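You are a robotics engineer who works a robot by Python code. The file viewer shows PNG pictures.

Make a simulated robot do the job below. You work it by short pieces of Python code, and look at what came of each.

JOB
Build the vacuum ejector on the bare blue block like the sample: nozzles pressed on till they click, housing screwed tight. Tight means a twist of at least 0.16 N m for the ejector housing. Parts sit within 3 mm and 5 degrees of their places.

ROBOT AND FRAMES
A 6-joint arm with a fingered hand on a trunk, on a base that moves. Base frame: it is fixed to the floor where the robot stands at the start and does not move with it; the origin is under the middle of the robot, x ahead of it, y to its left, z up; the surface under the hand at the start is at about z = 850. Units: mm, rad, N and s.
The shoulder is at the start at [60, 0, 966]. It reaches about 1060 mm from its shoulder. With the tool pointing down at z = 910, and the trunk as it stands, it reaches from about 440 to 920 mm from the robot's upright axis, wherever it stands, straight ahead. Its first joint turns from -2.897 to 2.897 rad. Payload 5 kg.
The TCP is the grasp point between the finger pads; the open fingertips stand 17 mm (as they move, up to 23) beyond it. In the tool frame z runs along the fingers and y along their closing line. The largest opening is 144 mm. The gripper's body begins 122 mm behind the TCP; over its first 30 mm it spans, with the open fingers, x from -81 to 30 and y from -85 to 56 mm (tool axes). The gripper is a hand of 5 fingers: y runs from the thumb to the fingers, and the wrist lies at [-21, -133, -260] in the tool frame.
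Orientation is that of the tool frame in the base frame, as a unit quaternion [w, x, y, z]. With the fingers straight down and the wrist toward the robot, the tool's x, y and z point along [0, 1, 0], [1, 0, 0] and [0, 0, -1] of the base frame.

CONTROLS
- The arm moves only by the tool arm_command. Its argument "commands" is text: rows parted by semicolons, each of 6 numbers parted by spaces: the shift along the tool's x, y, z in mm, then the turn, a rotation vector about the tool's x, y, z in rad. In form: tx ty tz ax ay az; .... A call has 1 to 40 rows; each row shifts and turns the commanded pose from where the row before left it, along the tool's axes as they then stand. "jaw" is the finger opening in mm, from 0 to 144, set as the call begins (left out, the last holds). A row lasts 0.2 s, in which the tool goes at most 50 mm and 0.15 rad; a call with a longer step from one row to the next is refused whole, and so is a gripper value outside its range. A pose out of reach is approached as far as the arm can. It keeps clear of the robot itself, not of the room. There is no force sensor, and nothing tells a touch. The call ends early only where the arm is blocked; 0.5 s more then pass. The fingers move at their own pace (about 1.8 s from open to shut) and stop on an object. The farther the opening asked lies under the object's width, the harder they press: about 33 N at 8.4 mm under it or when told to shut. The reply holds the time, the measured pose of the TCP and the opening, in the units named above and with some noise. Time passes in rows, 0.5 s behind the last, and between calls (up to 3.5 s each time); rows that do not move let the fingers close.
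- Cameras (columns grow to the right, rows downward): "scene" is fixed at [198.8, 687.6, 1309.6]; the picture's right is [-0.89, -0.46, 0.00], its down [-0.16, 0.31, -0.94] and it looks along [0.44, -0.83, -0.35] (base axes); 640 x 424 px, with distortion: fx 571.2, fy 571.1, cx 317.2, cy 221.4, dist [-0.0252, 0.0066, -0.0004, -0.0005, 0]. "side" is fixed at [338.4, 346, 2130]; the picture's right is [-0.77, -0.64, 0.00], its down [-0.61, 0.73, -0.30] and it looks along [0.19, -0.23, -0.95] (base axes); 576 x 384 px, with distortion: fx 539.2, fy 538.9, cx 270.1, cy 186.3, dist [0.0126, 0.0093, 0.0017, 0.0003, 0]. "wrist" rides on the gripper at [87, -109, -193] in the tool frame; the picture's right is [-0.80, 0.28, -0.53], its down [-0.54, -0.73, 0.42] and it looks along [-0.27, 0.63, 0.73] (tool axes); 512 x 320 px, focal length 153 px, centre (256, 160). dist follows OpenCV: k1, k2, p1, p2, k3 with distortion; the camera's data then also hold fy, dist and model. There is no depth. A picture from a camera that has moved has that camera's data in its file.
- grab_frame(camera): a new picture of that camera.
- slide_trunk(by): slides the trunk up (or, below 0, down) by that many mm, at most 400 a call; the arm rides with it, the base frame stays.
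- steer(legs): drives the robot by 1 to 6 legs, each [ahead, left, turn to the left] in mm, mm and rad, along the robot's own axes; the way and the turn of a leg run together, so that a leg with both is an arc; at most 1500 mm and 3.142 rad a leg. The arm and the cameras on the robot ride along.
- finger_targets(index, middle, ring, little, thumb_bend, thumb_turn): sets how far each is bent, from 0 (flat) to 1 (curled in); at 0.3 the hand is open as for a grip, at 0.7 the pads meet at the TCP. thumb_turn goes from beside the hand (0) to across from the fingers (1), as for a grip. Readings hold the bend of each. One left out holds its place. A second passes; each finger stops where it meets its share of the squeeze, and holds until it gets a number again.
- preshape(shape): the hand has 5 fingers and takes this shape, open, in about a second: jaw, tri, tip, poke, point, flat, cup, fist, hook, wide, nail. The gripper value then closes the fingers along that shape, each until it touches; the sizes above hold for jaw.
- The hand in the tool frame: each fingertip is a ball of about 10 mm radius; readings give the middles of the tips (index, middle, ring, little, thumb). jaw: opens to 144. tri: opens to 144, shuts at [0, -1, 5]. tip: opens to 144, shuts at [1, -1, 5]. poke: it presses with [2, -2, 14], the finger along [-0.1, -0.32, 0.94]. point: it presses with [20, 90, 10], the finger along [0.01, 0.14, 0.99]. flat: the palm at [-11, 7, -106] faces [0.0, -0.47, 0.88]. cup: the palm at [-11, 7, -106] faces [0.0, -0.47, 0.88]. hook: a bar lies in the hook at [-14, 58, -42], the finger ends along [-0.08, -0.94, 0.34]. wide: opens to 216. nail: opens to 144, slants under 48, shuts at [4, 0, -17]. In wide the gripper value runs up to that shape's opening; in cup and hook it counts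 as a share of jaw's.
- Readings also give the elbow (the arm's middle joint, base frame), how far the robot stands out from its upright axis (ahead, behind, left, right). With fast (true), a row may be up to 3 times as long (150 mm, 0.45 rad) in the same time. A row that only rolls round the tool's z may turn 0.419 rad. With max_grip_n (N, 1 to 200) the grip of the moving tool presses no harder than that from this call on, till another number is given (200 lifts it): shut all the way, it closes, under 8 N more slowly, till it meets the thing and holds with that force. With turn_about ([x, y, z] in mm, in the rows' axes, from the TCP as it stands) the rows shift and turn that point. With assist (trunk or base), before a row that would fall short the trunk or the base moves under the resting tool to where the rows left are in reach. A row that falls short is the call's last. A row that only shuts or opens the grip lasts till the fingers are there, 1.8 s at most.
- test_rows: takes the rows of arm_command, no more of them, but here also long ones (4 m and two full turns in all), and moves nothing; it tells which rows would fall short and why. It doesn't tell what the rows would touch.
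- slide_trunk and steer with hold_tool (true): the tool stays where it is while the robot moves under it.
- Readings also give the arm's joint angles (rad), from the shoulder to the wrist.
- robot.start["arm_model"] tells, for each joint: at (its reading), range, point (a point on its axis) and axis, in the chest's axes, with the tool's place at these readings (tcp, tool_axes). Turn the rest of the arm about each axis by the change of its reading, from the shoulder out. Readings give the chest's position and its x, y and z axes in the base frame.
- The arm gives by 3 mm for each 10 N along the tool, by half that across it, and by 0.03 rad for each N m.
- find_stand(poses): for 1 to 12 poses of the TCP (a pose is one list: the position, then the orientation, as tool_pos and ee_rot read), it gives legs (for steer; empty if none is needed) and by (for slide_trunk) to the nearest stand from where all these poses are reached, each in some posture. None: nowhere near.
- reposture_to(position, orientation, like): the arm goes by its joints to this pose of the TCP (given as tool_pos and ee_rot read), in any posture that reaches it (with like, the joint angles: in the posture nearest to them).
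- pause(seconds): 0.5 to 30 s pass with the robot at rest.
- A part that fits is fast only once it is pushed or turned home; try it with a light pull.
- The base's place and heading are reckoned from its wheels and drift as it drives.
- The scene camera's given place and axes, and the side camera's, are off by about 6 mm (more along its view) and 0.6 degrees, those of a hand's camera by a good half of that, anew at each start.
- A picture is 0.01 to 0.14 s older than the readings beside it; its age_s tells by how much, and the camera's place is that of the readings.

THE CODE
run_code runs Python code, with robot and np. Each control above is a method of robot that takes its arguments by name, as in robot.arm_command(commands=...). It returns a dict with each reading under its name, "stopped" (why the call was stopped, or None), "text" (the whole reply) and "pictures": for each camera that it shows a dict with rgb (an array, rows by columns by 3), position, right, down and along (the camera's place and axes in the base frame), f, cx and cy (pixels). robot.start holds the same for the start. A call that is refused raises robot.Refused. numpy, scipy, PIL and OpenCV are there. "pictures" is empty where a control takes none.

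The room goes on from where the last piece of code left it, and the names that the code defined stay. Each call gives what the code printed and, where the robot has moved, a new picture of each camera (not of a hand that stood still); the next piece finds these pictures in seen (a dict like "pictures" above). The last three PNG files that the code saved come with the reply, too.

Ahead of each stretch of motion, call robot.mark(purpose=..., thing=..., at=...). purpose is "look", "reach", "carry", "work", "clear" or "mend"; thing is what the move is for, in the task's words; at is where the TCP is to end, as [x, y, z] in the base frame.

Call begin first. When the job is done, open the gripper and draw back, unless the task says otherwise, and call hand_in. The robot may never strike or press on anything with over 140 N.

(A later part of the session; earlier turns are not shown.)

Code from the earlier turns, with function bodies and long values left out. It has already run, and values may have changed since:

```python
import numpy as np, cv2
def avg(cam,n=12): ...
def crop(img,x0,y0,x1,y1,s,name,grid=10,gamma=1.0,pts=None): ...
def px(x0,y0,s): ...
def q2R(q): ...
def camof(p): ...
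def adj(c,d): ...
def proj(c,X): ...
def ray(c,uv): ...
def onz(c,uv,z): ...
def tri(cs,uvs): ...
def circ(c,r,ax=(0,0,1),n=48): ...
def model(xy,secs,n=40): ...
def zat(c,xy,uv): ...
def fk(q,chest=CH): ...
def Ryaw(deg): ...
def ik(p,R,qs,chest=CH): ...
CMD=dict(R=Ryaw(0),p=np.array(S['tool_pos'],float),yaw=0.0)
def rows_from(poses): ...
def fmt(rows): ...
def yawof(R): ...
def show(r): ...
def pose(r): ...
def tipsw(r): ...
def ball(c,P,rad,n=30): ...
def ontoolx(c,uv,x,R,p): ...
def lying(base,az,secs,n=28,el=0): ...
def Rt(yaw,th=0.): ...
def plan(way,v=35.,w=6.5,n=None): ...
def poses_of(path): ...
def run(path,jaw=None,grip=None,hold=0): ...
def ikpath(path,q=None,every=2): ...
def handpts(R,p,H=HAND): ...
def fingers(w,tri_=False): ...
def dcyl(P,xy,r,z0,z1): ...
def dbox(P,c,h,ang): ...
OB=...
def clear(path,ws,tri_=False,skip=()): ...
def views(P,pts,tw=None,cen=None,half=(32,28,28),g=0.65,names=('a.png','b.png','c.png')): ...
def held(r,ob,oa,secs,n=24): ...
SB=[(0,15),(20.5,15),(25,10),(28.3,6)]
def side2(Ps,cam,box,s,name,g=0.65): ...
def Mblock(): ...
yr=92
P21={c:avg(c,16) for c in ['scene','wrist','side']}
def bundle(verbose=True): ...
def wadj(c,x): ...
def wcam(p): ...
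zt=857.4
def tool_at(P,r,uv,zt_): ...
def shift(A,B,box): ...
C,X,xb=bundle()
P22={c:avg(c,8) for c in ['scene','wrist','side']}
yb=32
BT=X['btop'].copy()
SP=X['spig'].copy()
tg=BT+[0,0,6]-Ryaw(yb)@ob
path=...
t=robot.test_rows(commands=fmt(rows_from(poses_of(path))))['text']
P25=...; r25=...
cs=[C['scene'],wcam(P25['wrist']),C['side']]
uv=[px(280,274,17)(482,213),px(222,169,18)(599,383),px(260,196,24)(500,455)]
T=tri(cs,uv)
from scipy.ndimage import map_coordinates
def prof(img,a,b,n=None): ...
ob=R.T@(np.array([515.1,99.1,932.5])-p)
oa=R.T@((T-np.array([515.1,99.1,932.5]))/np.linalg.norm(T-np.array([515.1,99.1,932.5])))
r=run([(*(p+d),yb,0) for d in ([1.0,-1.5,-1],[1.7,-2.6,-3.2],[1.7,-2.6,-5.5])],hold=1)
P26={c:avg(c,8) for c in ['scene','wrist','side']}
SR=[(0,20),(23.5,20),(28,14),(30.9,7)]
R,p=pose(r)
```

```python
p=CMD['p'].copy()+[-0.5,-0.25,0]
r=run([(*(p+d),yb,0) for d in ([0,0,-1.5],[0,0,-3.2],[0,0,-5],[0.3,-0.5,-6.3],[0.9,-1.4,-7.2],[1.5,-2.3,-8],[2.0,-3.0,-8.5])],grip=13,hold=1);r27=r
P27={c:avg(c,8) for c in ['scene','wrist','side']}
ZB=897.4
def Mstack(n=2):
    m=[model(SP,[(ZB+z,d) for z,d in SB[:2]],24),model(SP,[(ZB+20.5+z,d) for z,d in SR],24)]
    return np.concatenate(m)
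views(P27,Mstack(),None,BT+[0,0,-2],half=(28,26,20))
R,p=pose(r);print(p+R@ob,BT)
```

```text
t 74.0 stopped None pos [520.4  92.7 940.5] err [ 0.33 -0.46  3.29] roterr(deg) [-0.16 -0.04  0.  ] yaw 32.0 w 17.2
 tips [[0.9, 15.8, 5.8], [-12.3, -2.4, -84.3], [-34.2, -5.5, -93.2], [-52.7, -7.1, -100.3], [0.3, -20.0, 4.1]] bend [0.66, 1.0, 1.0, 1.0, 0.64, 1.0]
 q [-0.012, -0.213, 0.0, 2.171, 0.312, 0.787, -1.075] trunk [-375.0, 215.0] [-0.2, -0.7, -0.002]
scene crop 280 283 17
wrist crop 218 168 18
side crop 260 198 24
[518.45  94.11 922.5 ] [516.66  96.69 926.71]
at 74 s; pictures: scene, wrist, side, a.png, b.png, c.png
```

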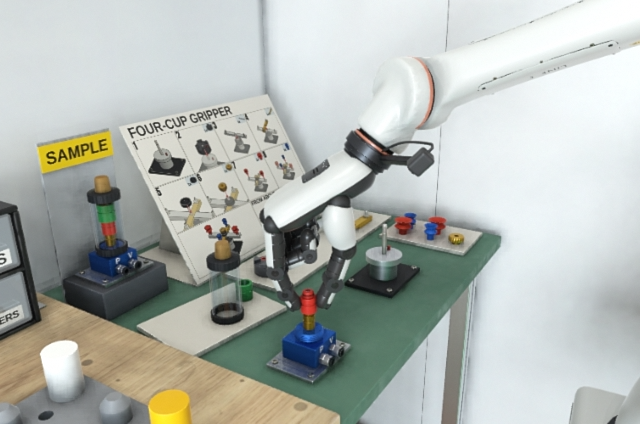

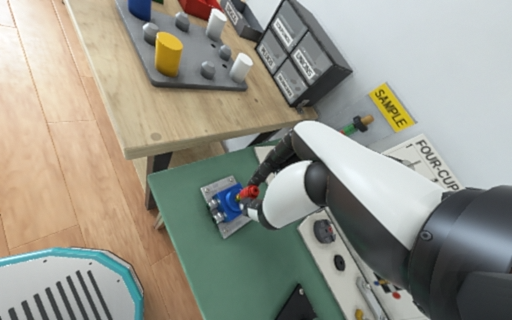

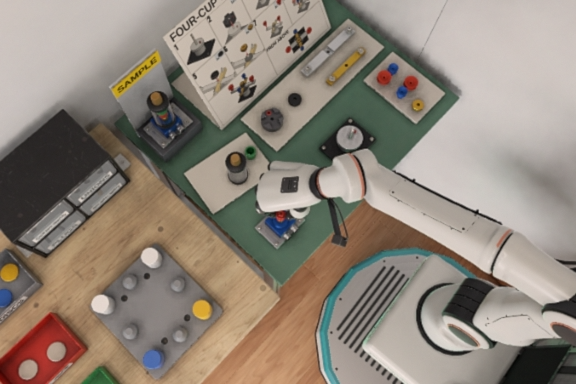

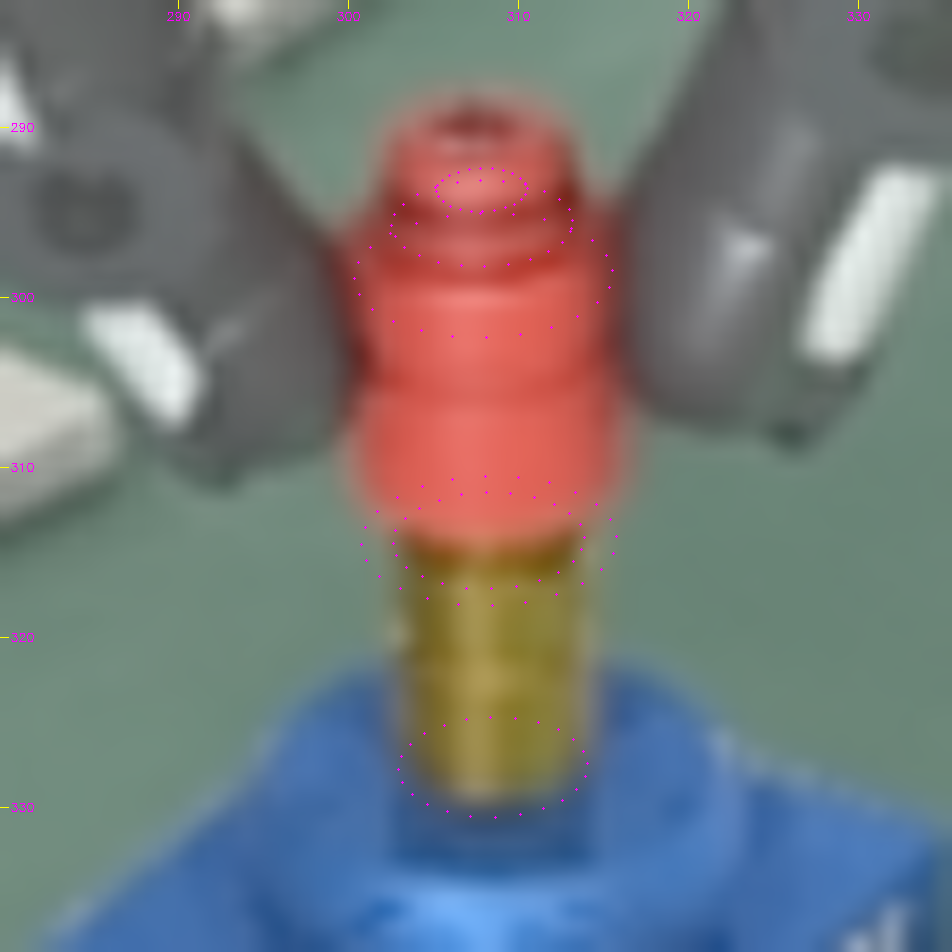

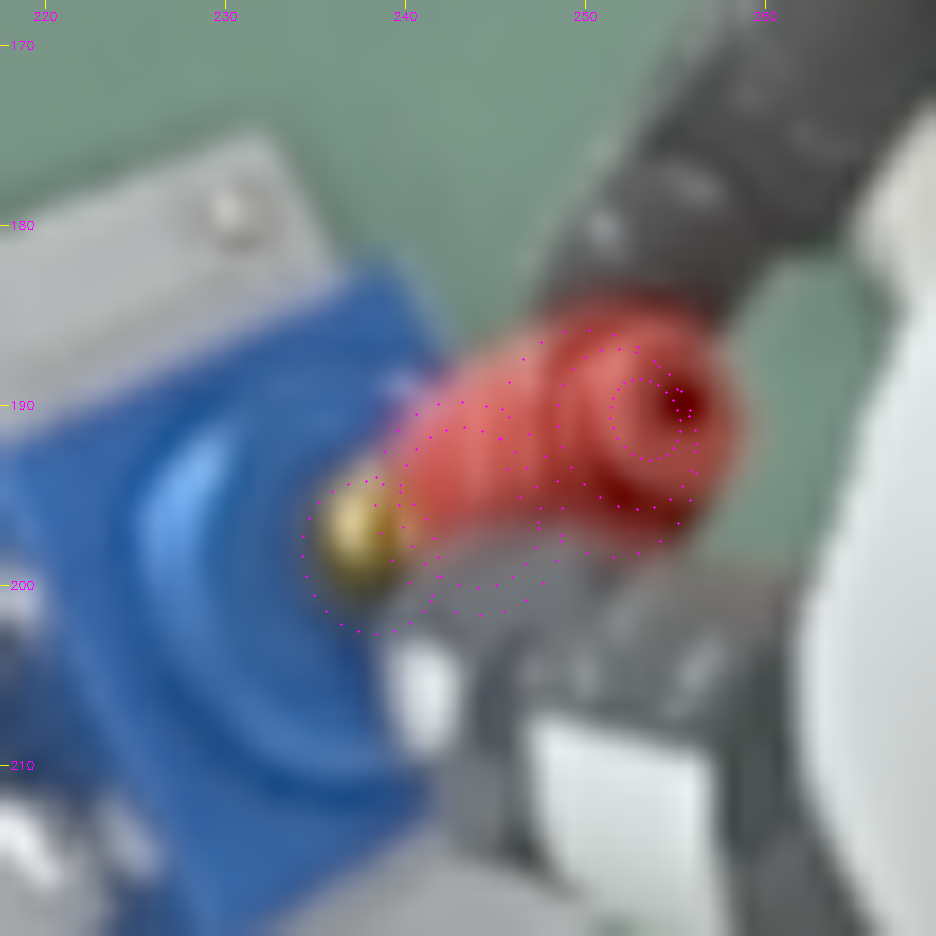

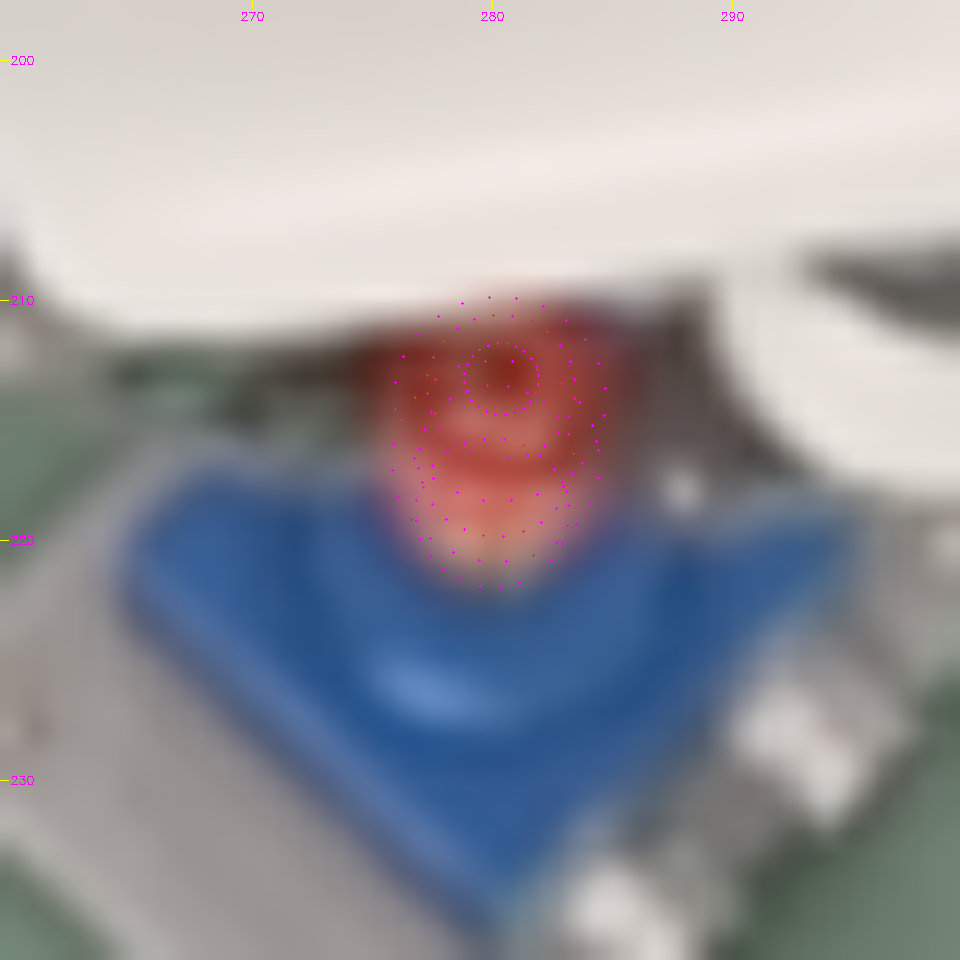

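```python
p=CMD['p'].copy()+[-0.3,-0.15,0]
r=run([(*(p+[0,0,dz]),yb,0) for dz in (0,-1.5,-3,-4.5,-6,-7.5,-9)],grip=21,hold=1);r28=r
P28={c:avg(c,8) for c in ['scene','wrist','side']}
views(P28,Mstack(),None,BT+[0,0,-2],half=(28,26,20))
R,p=pose(r);print(p+R@ob,BT)
```

```text
t 75.7 stopped None pos [521.7  94.7 935.3] err [1.93 1.69 7.09] roterr(deg) [-0.06 -0.1   0.  ] yaw 32.0 w 16.8
 tips [[0.9, 15.8, 5.8], [-12.3, -2.4, -84.3], [-34.2, -5.5, -93.2], [-52.7, -7.1, -100.3], [0.1, -19.5, 3.8]] bend [0.66, 1.0, 1.0, 1.0, 0.64, 1.0]
 q [-0.012, -0.208, 0.0, 2.183, 0.332, 0.768, -1.087] trunk [-375.0, 215.0] [-0.2, -0.7, -0.002]
scene crop 280 283 17
wrist crop 220 167 18
side crop 260 198 24
[519.76  96.14 917.3 ] [516.66  96.69 926.71]
at 76 s; pictures: scene, wrist, side, a.png, b.png, c.png
```

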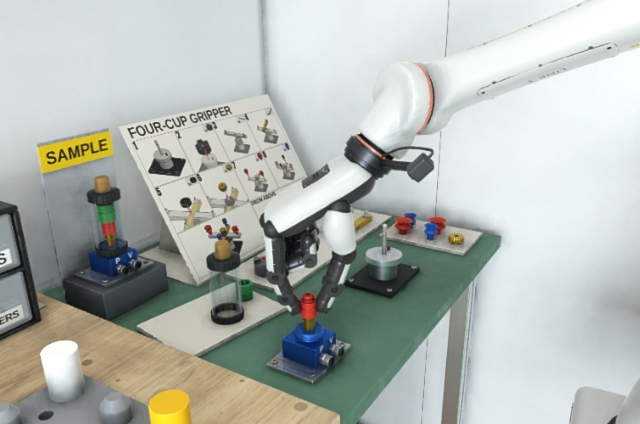

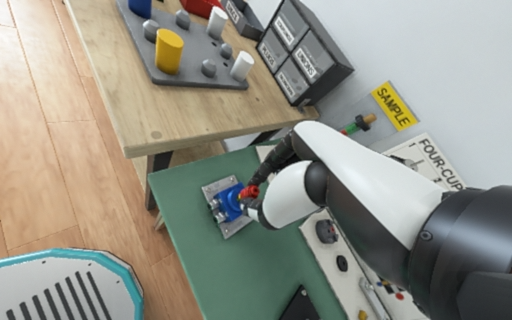

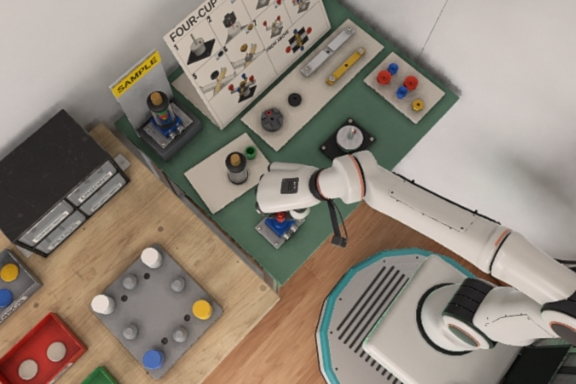

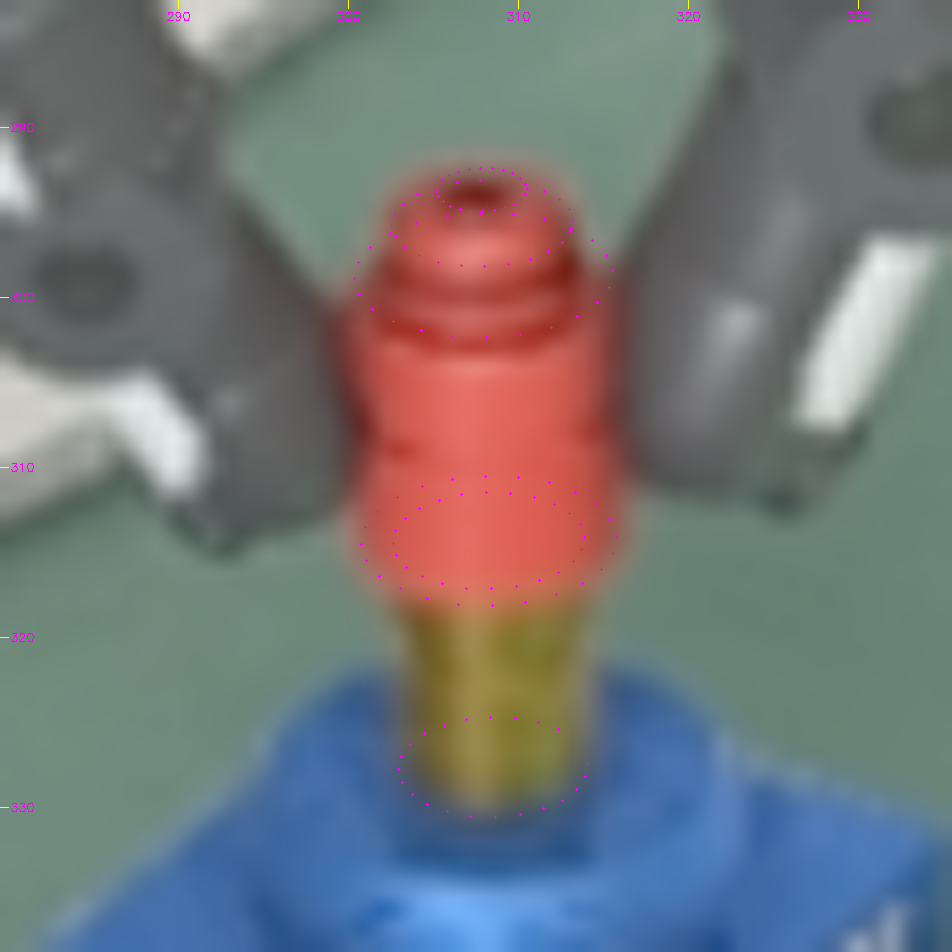

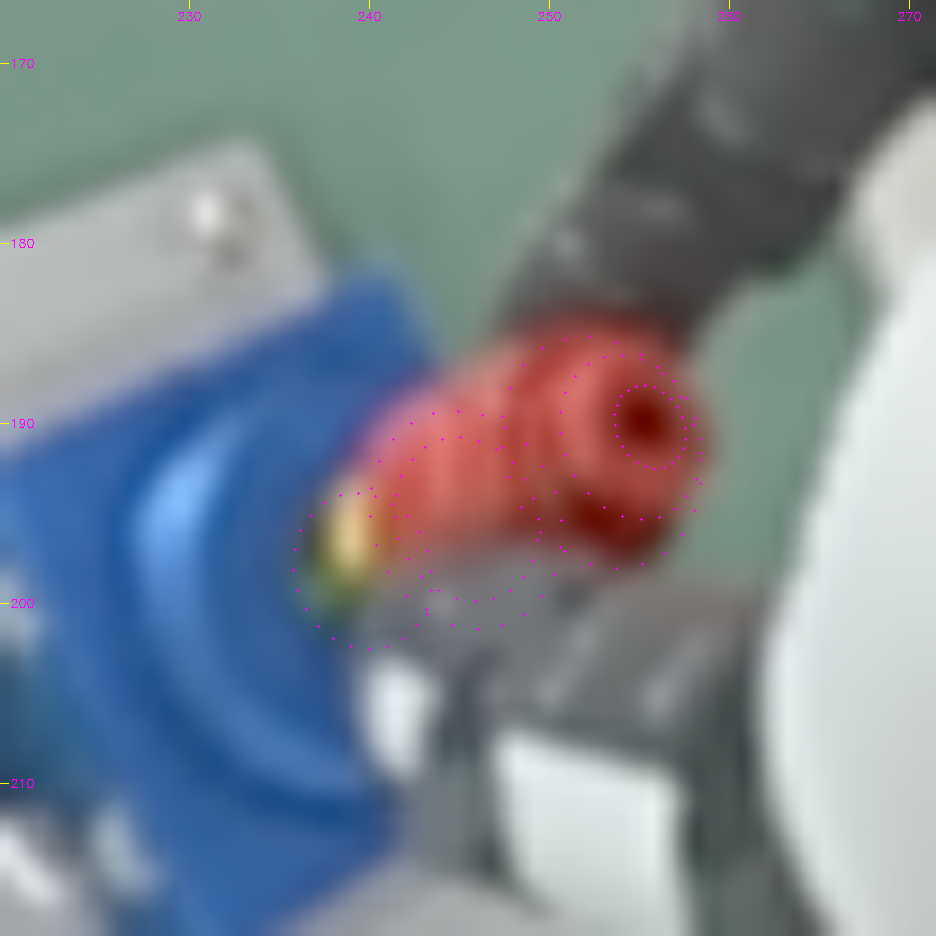

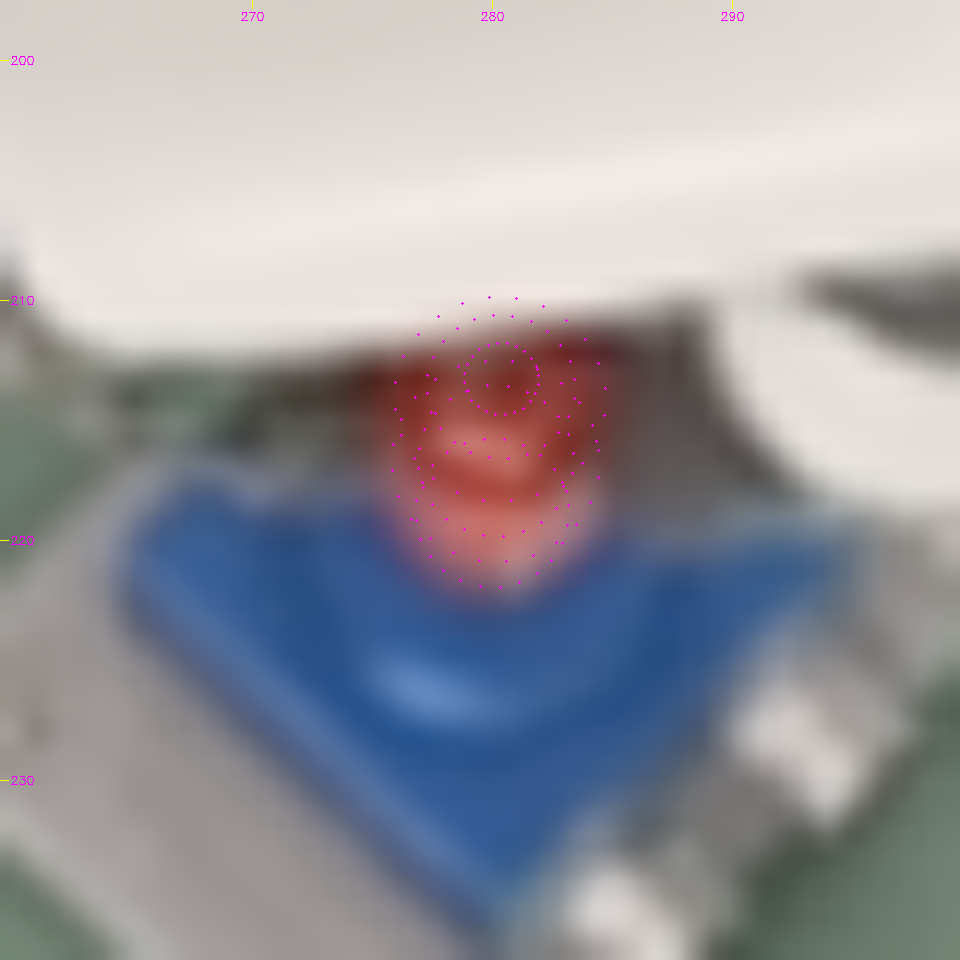

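```python
p=CMD['p'].copy()
r=run([(*(p+[0,0,dz]),yb,0) for dz in (-1,-2)]);r29=r
P29={c:avg(c,4) for c in ['scene']}
r=run([(*(p+[0,0,dz]),yb,0) for dz in (2,5.5,8,10,11)],grip=5,hold=1);r30=r
P30={c:avg(c,8) for c in ['scene','side','wrist']}
side2([P28,P29,P30],'scene',(290,286,326,338),11,'c.png')
views({k:P30[k] for k in ['wrist','side']},Mstack(),None,BT+[0,0,-2],half=(26,26,20),names=('x.png','a.png','b.png'))
```

```text
t 76.3 stopped None pos [521.8  94.6 934.9] err [2.03 1.59 8.69] roterr(deg) [-0.01 -0.26 -0.05] yaw 31.9 w 16.6
 tips [[0.9, 15.8, 5.8], [-12.3, -2.4, -84.3], [-34.2, -5.5, -93.2], [-52.7, -7.1, -100.3], [1.3, -19.4, 3.0]] bend [0.66, 1.0, 1.0, 1.0, 0.64, 1.0]
 q [-0.012, -0.208, 0.0, 2.183, 0.335, 0.766, -1.089] trunk [-375.0, 215.0] [-0.2, -0.7, -0.002]
t 78.0 stopped None pos [519.8  90.7 937.6] err [ 0.03 -2.31 -1.61] roterr(deg) [-0.31 -0.09  0.  ] yaw 32.0 w 16.0
 tips [[1.2, 18.0, 5.6], [-12.1, -4.0, -83.5], [-35.5, -7.0, -92.5], [-53.2, -7.7, -100.2], [1.3, -20.8, 3.9]] bend [0.64, 1.0, 1.0, 1.0, 0.64, 1.0]
 q [-0.009, -0.213, 0.0, 2.176, 0.316, 0.785, -1.08] trunk [-375.0, 215.0] [-0.2, -0.7, -0.002]
wrist crop 218 167 18
side crop 260 198 24
at 78 s; pictures: scene, wrist, side, c.png, a.png, b.png
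```

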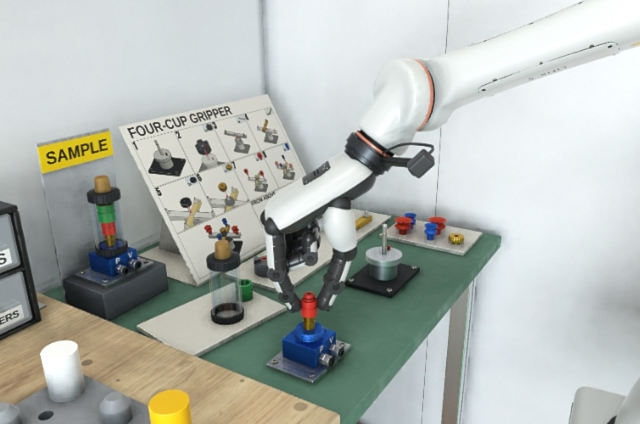

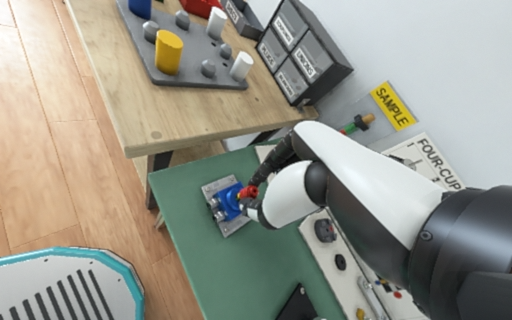

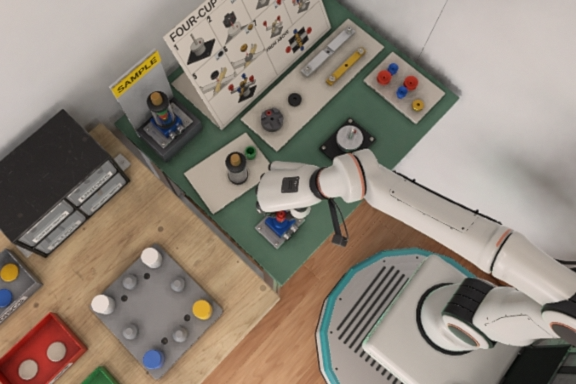

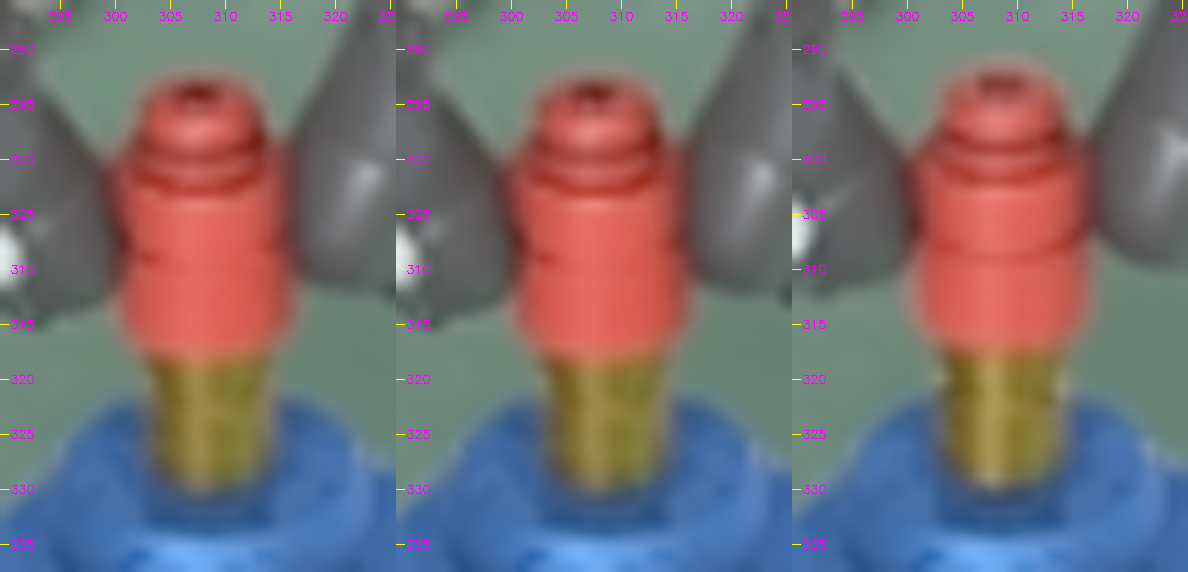

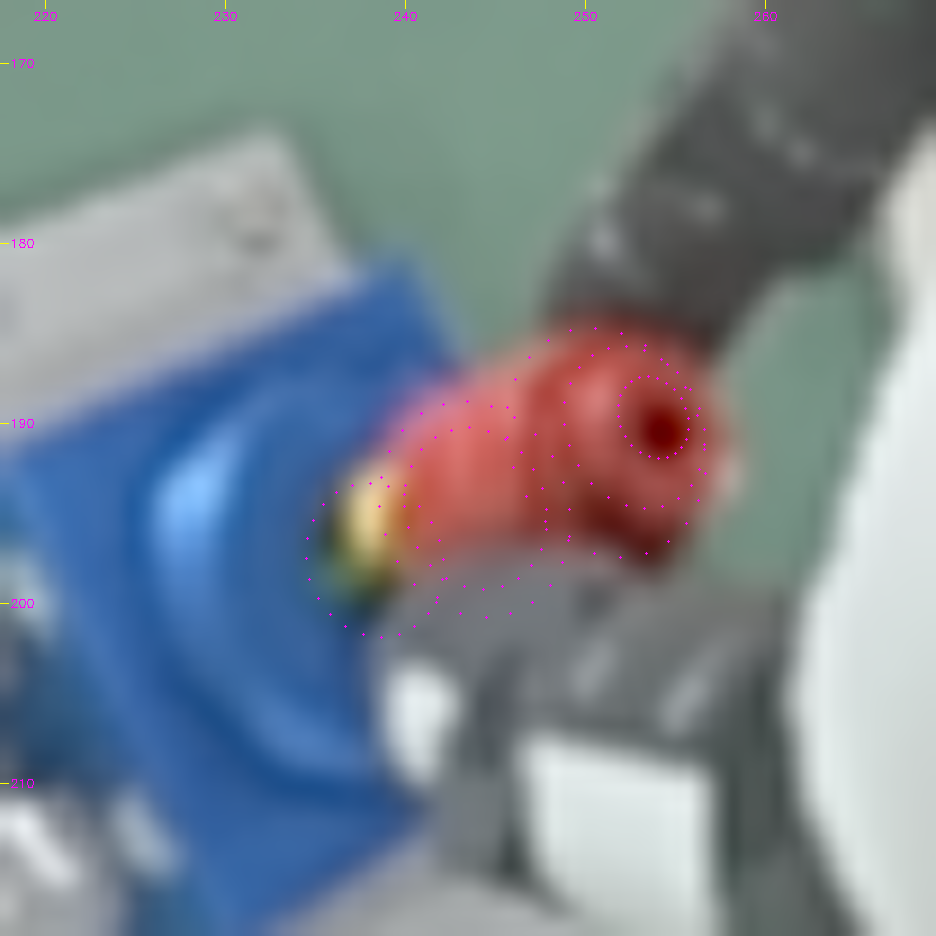

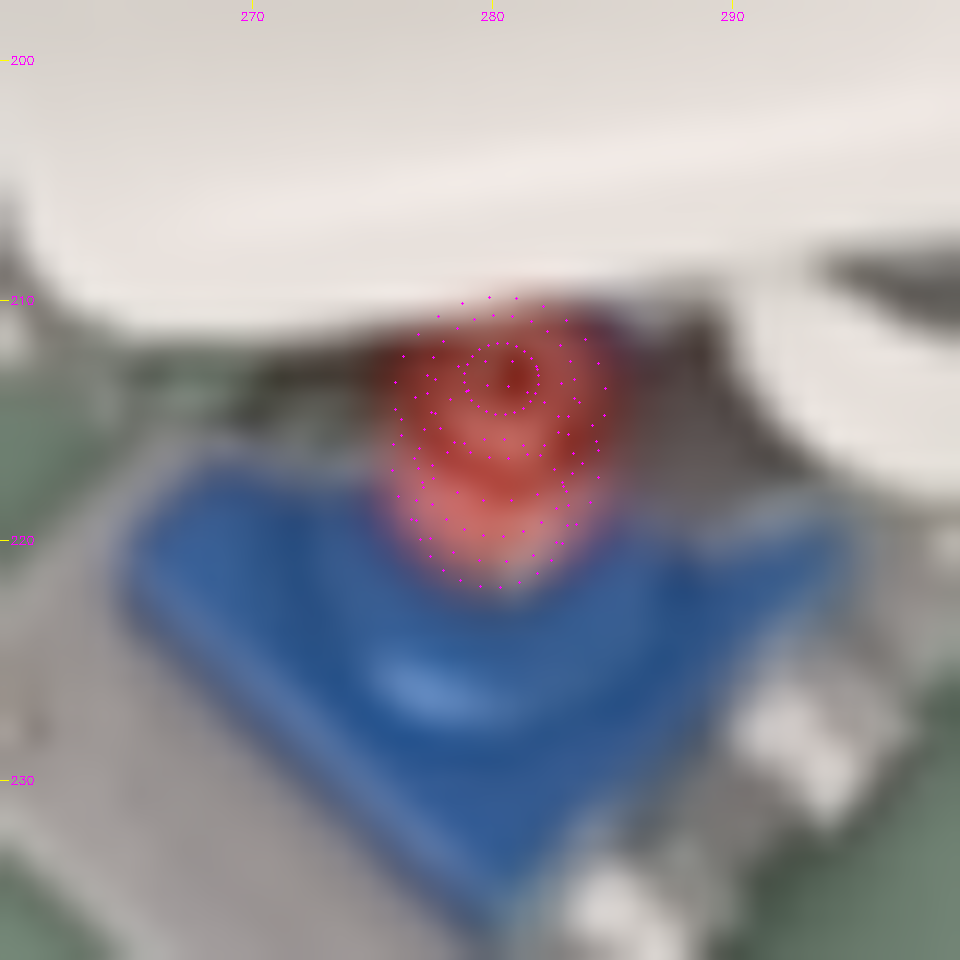

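```python
del OB['red'];OB['stack']=lambda P:dcyl(P,SP,10,897,949);OB['green']=lambda P:dcyl(P,X['green2'],13,857,888)
yg=12;o=np.array([0.3,0.3,5.])
hov=np.r_[X['green2'][:2],910]-Ryaw(yg)@o;print(hov)
p=CMD['p'].copy()
pre=[(*(p+[0,0,-1.5]),yb,0),(*(p+[0,0,-1.5]),yb,0)]
sv=dict(CMD);CMD['p']=p+[0,0,-1.5]
path=plan([(p[0]+3,p[1]-4,975,yb-1,0),(570,20,990,22,0),(650,-6,968,14,0),(hov[0]-3,hov[1]-1,935,yg,0),(*(hov+[-0.5,1.3,0]),yg,0)],v=32,w=6.5);CMD.update(sv)
path=np.vstack([pre,path]);print(len(path))
clear(path,42)
clear([(*(np.r_[X['green2'][:2],zt+16]-Ryaw(yg)@o),yg,0)],42)
t=robot.test_rows(commands=fmt(rows_from(poses_of(path))))['text'];print(t)
```

```text
[686.51   2.53 915.  ]
13
{'housing': (25.6, 9, (4, 31, 5)), 'green': (18.4, 12, (4, 31, 5)), 'block': (27.9, 0, (4, 31, 5)), 'tray': (42.5, 12, (4, 31, 5)), 'stack': (10.4, 2, (0, -31, 4))}
{'housing': (30.9, 0, (4, 31, 5)), 'green': (7.9, 0, (4, 31, 5)), 'table': (12.4, 0, (4, 31, 5)), 'tray': (5.9, 0, (4, 31, 5))}
every row is in reach
fingertips at the last pose, as now bent (base frame): [[704.0, 7.0, 909.0], [685.0, -10.0, 998.0], [687.0, -33.0, 1007.0], [689.0, -51.0, 1015.0], [666.0, -1.0, 911.0]]
at 78 s; pictures: scene, wrist, side
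```

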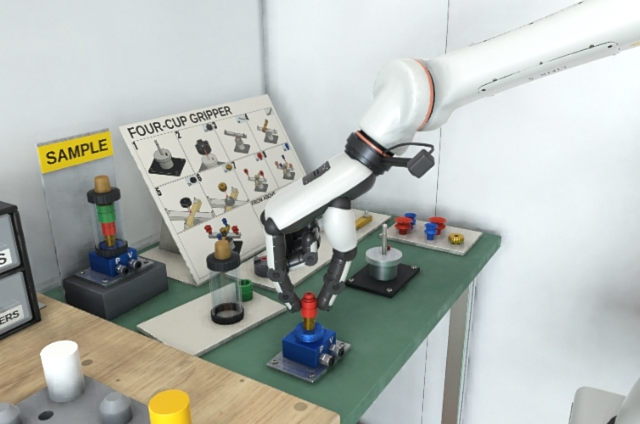

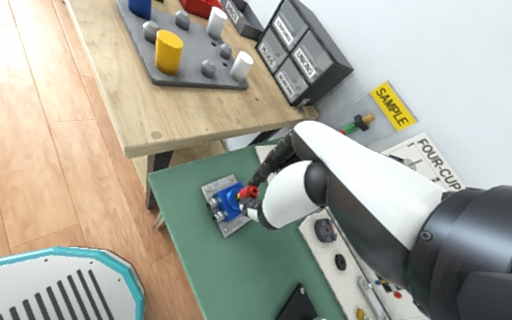

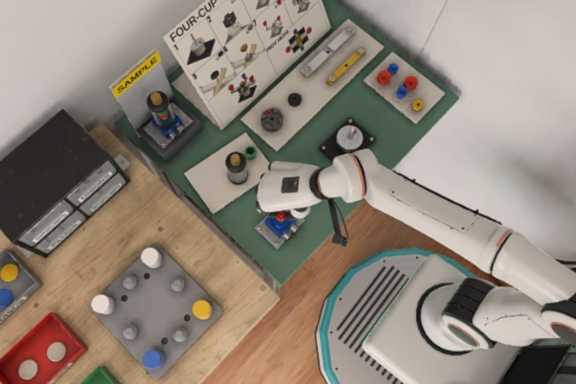

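```python
robot.mark(purpose='reach',thing='green nozzle',at=[686.5,2.5,878])
r=run(path,jaw=42,grip=20,hold=1);r31=r
P31={c:avg(c,12) for c in ['scene','wrist','side']}
SG=[(0,26),(29.6,26),(29.6,16)]
Mg=model(X['green2'],[(zt+z,d) for z,d in SG],24)
tw=tipsw(r);print(tw[[0,4]])
views({'wrist':P31['wrist']},Mg,tw[[0,4]],X['green2']+[0,0,0],half=(30,26,22),g=0.5)
crop(P31['scene']['rgb'],283,285,333,340,17,'a.png',gamma=0.7,pts=proj(C['scene'],Mstack()))
crop(P22['wrist']['rgb'],188,200,228,240,24,'c.png',gamma=0.45)
```

```text
t 81.0 stopped None pos [686.8   1.3 912.8] err [ 0.79 -2.53 -2.2 ] roterr(deg) [ 0.06  0.25 -0.07] yaw 11.9 w 42.6
 tips [[0.6, 31.4, 6.1], [-13.0, -6.2, -67.1], [-34.8, -9.9, -79.0], [-51.9, -12.3, -88.1], [0.4, -32.3, 4.1]] bend [0.57, 0.93, 0.95, 0.96, 0.58, 1.0]
 q [0.094, 0.208, 0.0, 1.775, 0.173, 0.658, -0.707] trunk [-375.0, 215.0] [-0.2, -0.7, -0.002]
[[717.37   8.38 906.57]
 [655.1   -4.98 908.83]]
wrist crop 217 170 18
at 81 s; pictures: scene, wrist, side, b.png, a.png, c.png
```

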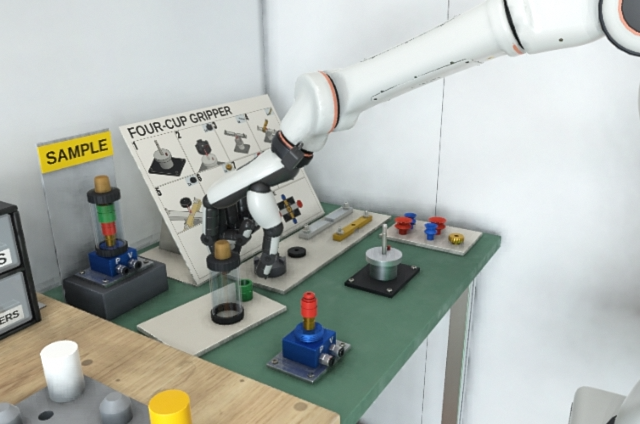

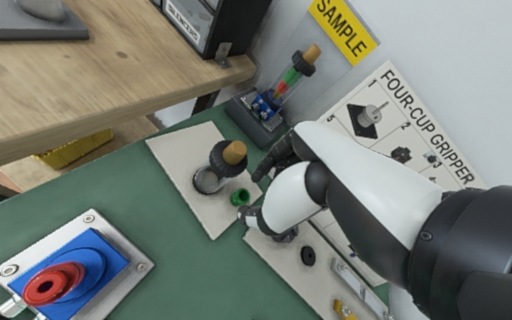

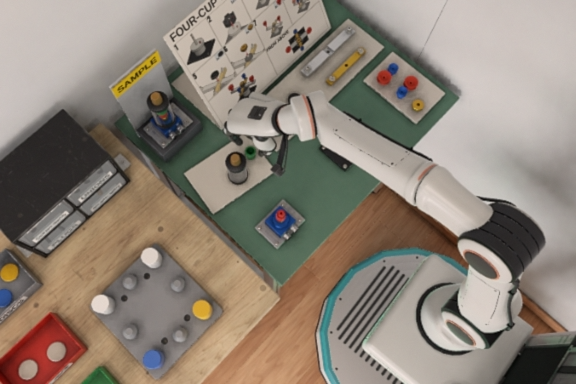

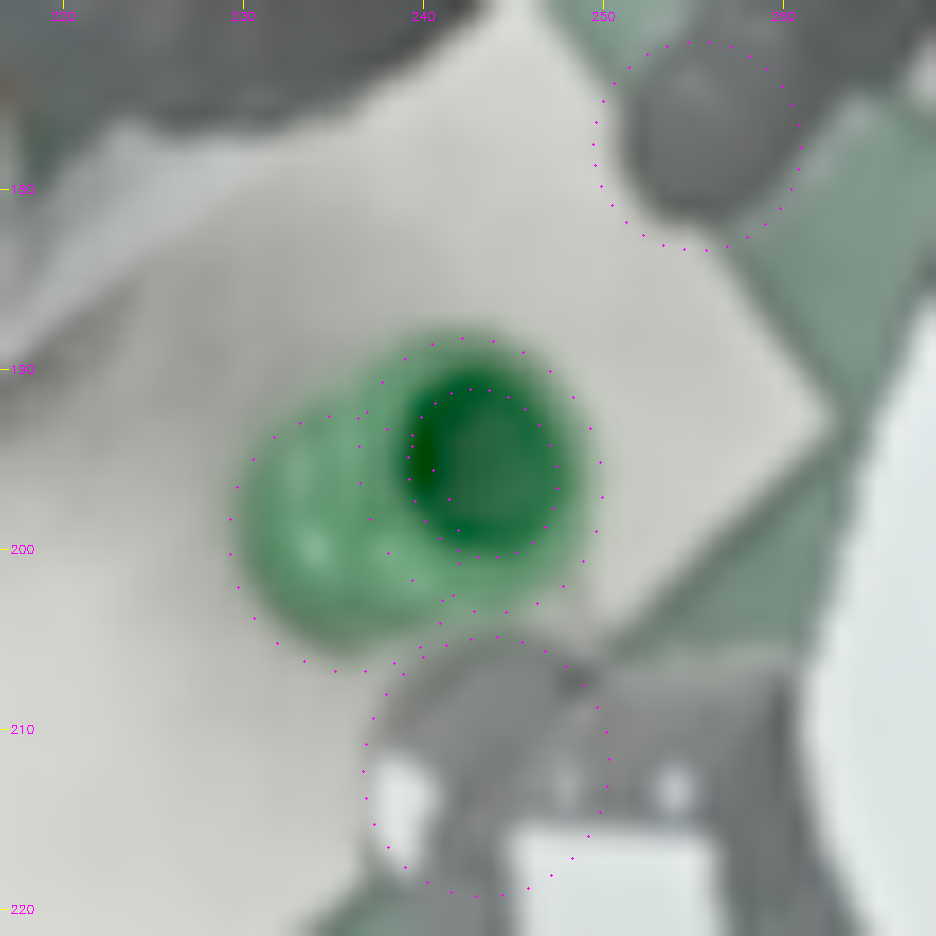

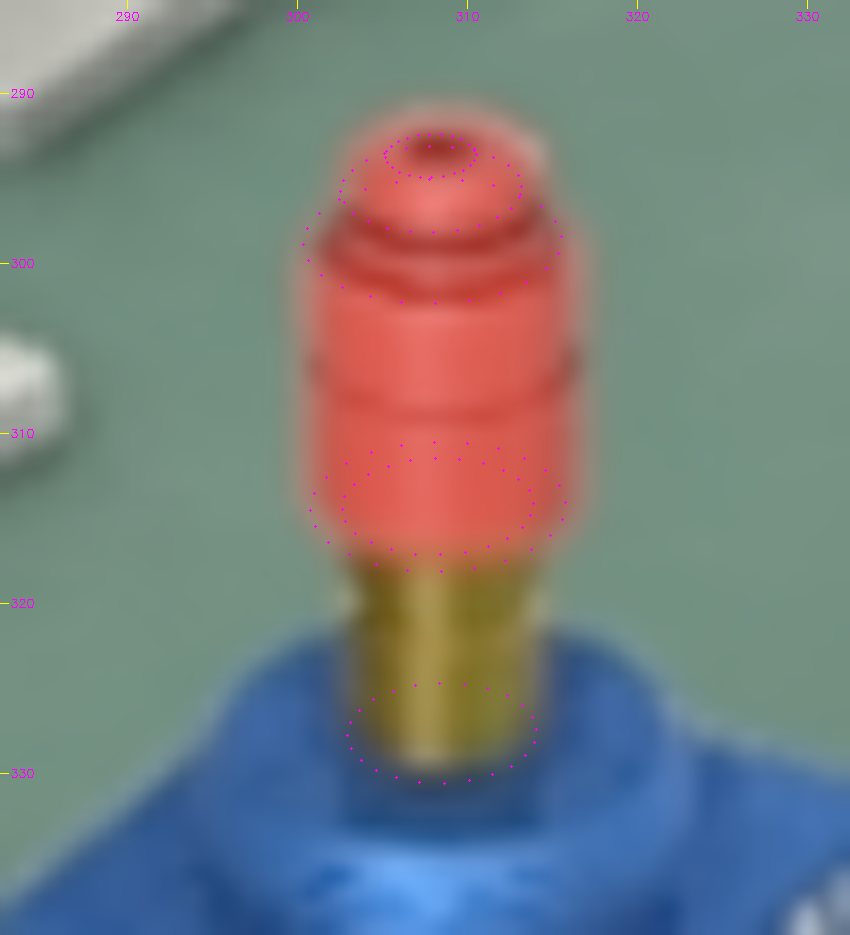

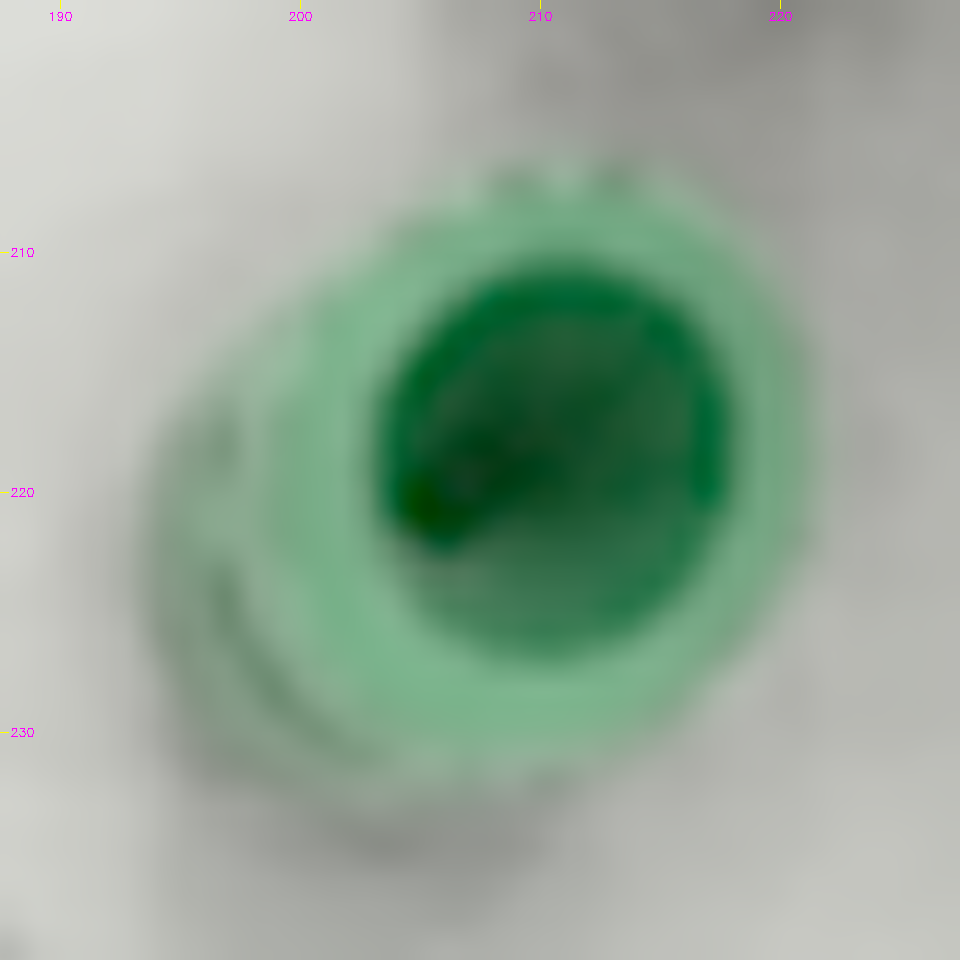

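```python
a=px(217,170,18)
g=tool_at(P31,r31,a(483,463),913.3-887.2);print(g,tool_at(P31,r31,a(705,140),5.5),tool_at(P31,r31,a(487,765),4))
d=Ryaw(yg)@np.array([g[0]-0.1,g[1]+0.3,0]);print(d)
p=CMD['p'].copy()
r=run(plan([(p[0]+d[0],p[1]+d[1],p[2]-18,yg,0),(p[0]+d[0],p[1]+d[1],p[2]-34,yg,0)],n=5),hold=1);r32=r
P32={c:avg(c,8) for c in ['scene','wrist']}
tw=tipsw(r);print(tw[[0,4]],X['green2'])
views(P32,Mg,tw[[0,4]],X['green2']+[0,0,-10],half=(34,26,22))
```

```text
[ 1.79  1.31 26.1 ] [ 0.25 32.02  5.5 ] [  0.41 -32.33   4.  ]
[1.23 1.98 0.  ]
t 82.6 stopped None pos [688.6   4.4 881.4] err [ 1.37 -1.41  0.4 ] roterr(deg) [-0.02  0.16  0.02] yaw 12.0 w 42.6
 tips [[0.6, 31.4, 6.1], [-13.0, -6.2, -67.1], [-34.8, -9.9, -79.0], [-51.9, -12.3, -88.1], [0.4, -32.3, 4.1]] bend [0.57, 0.93, 0.95, 0.96, 0.58, 1.0]
 q [0.089, 0.241, 0.0, 1.817, 0.239, 0.571, -0.731] trunk [-375.0, 215.0] [-0.2, -0.7, -0.002]
[[719.17  11.52 875.21]
 [656.91  -1.94 877.39]] [686.74   2.89 886.94]
scene crop 210 254 14
wrist crop 225 168 18
at 83 s; pictures: scene, wrist, side, a.png, b.png
```

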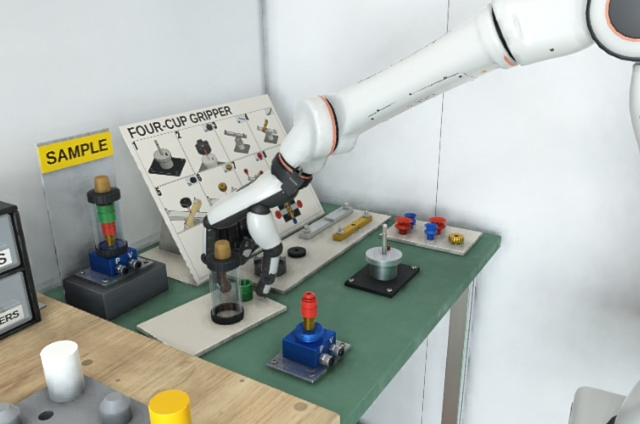

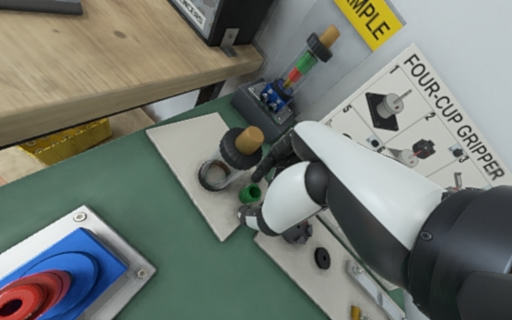

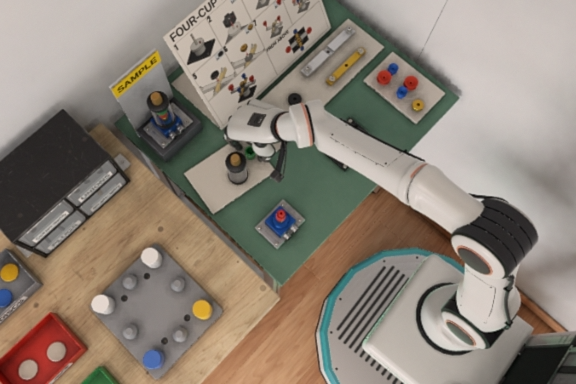

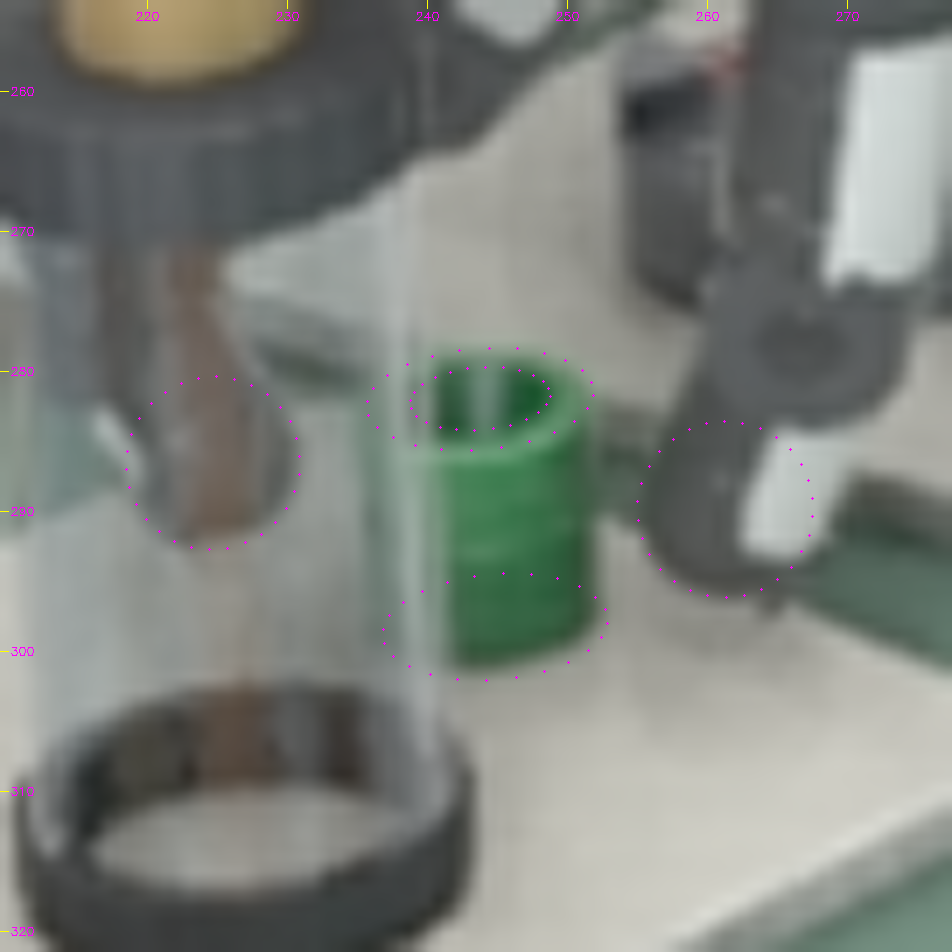

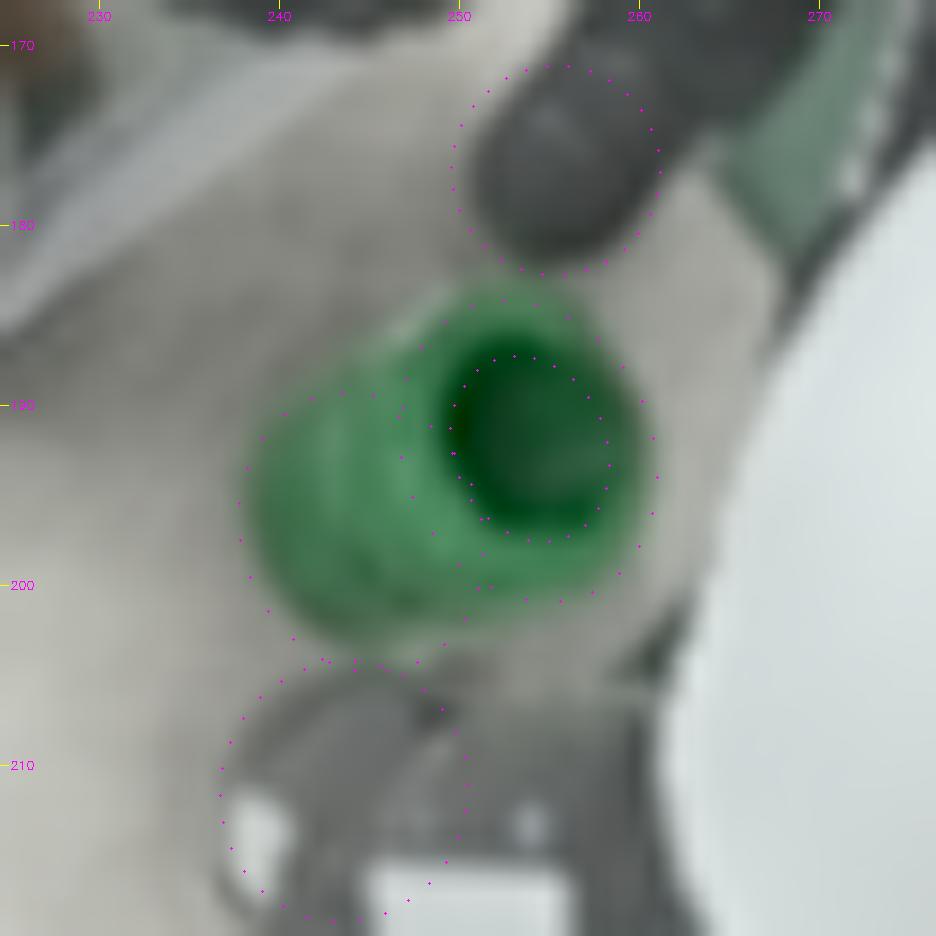

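```python
g=tool_at(P32,r32,px(225,168,18)(528,437),881.2-887.2);print(g)
d=Ryaw(yg)@np.array([g[0]-0.3,0,0])
r=run([(*(CMD['p']+d+[0,0,-1.5]),yg,0)],jaw=0,grip=6,hold=7);r33=r
P33={c:avg(c,6) for c in ['scene','wrist']}
tw=tipsw(r);print(tw[[0,4]],X['green2'])
views(P33,Mg,tw[[0,4]],X['green2']+[0,0,-10],half=(34,26,22))
```

```text
[-0.32 -1.69 -6.  ]
t 84.6 stopped None pos [688.2   4.7 879.2] err [ 0.84 -0.51 -0.3 ] roterr(deg) [-0.02  0.16  0.02] yaw 12.0 w 22.8
 tips [[0.9, 20.4, 6.1], [-12.4, -6.3, -79.8], [-34.9, -8.2, -89.8], [-52.2, -10.0, -98.1], [-0.3, -22.2, 3.8]] bend [0.63, 0.99, 1.0, 1.0, 0.63, 1.0]
 q [0.089, 0.244, 0.0, 1.817, 0.243, 0.567, -0.733] trunk [-375.0, 215.0] [-0.2, -0.7, -0.002]
[[707.95   9.83 873.04]
 [666.54  -0.22 875.46]] [686.74   2.89 886.94]
scene crop 210 254 14
wrist crop 225 168 18
at 85 s; pictures: scene, wrist, side, a.png, b.png
```

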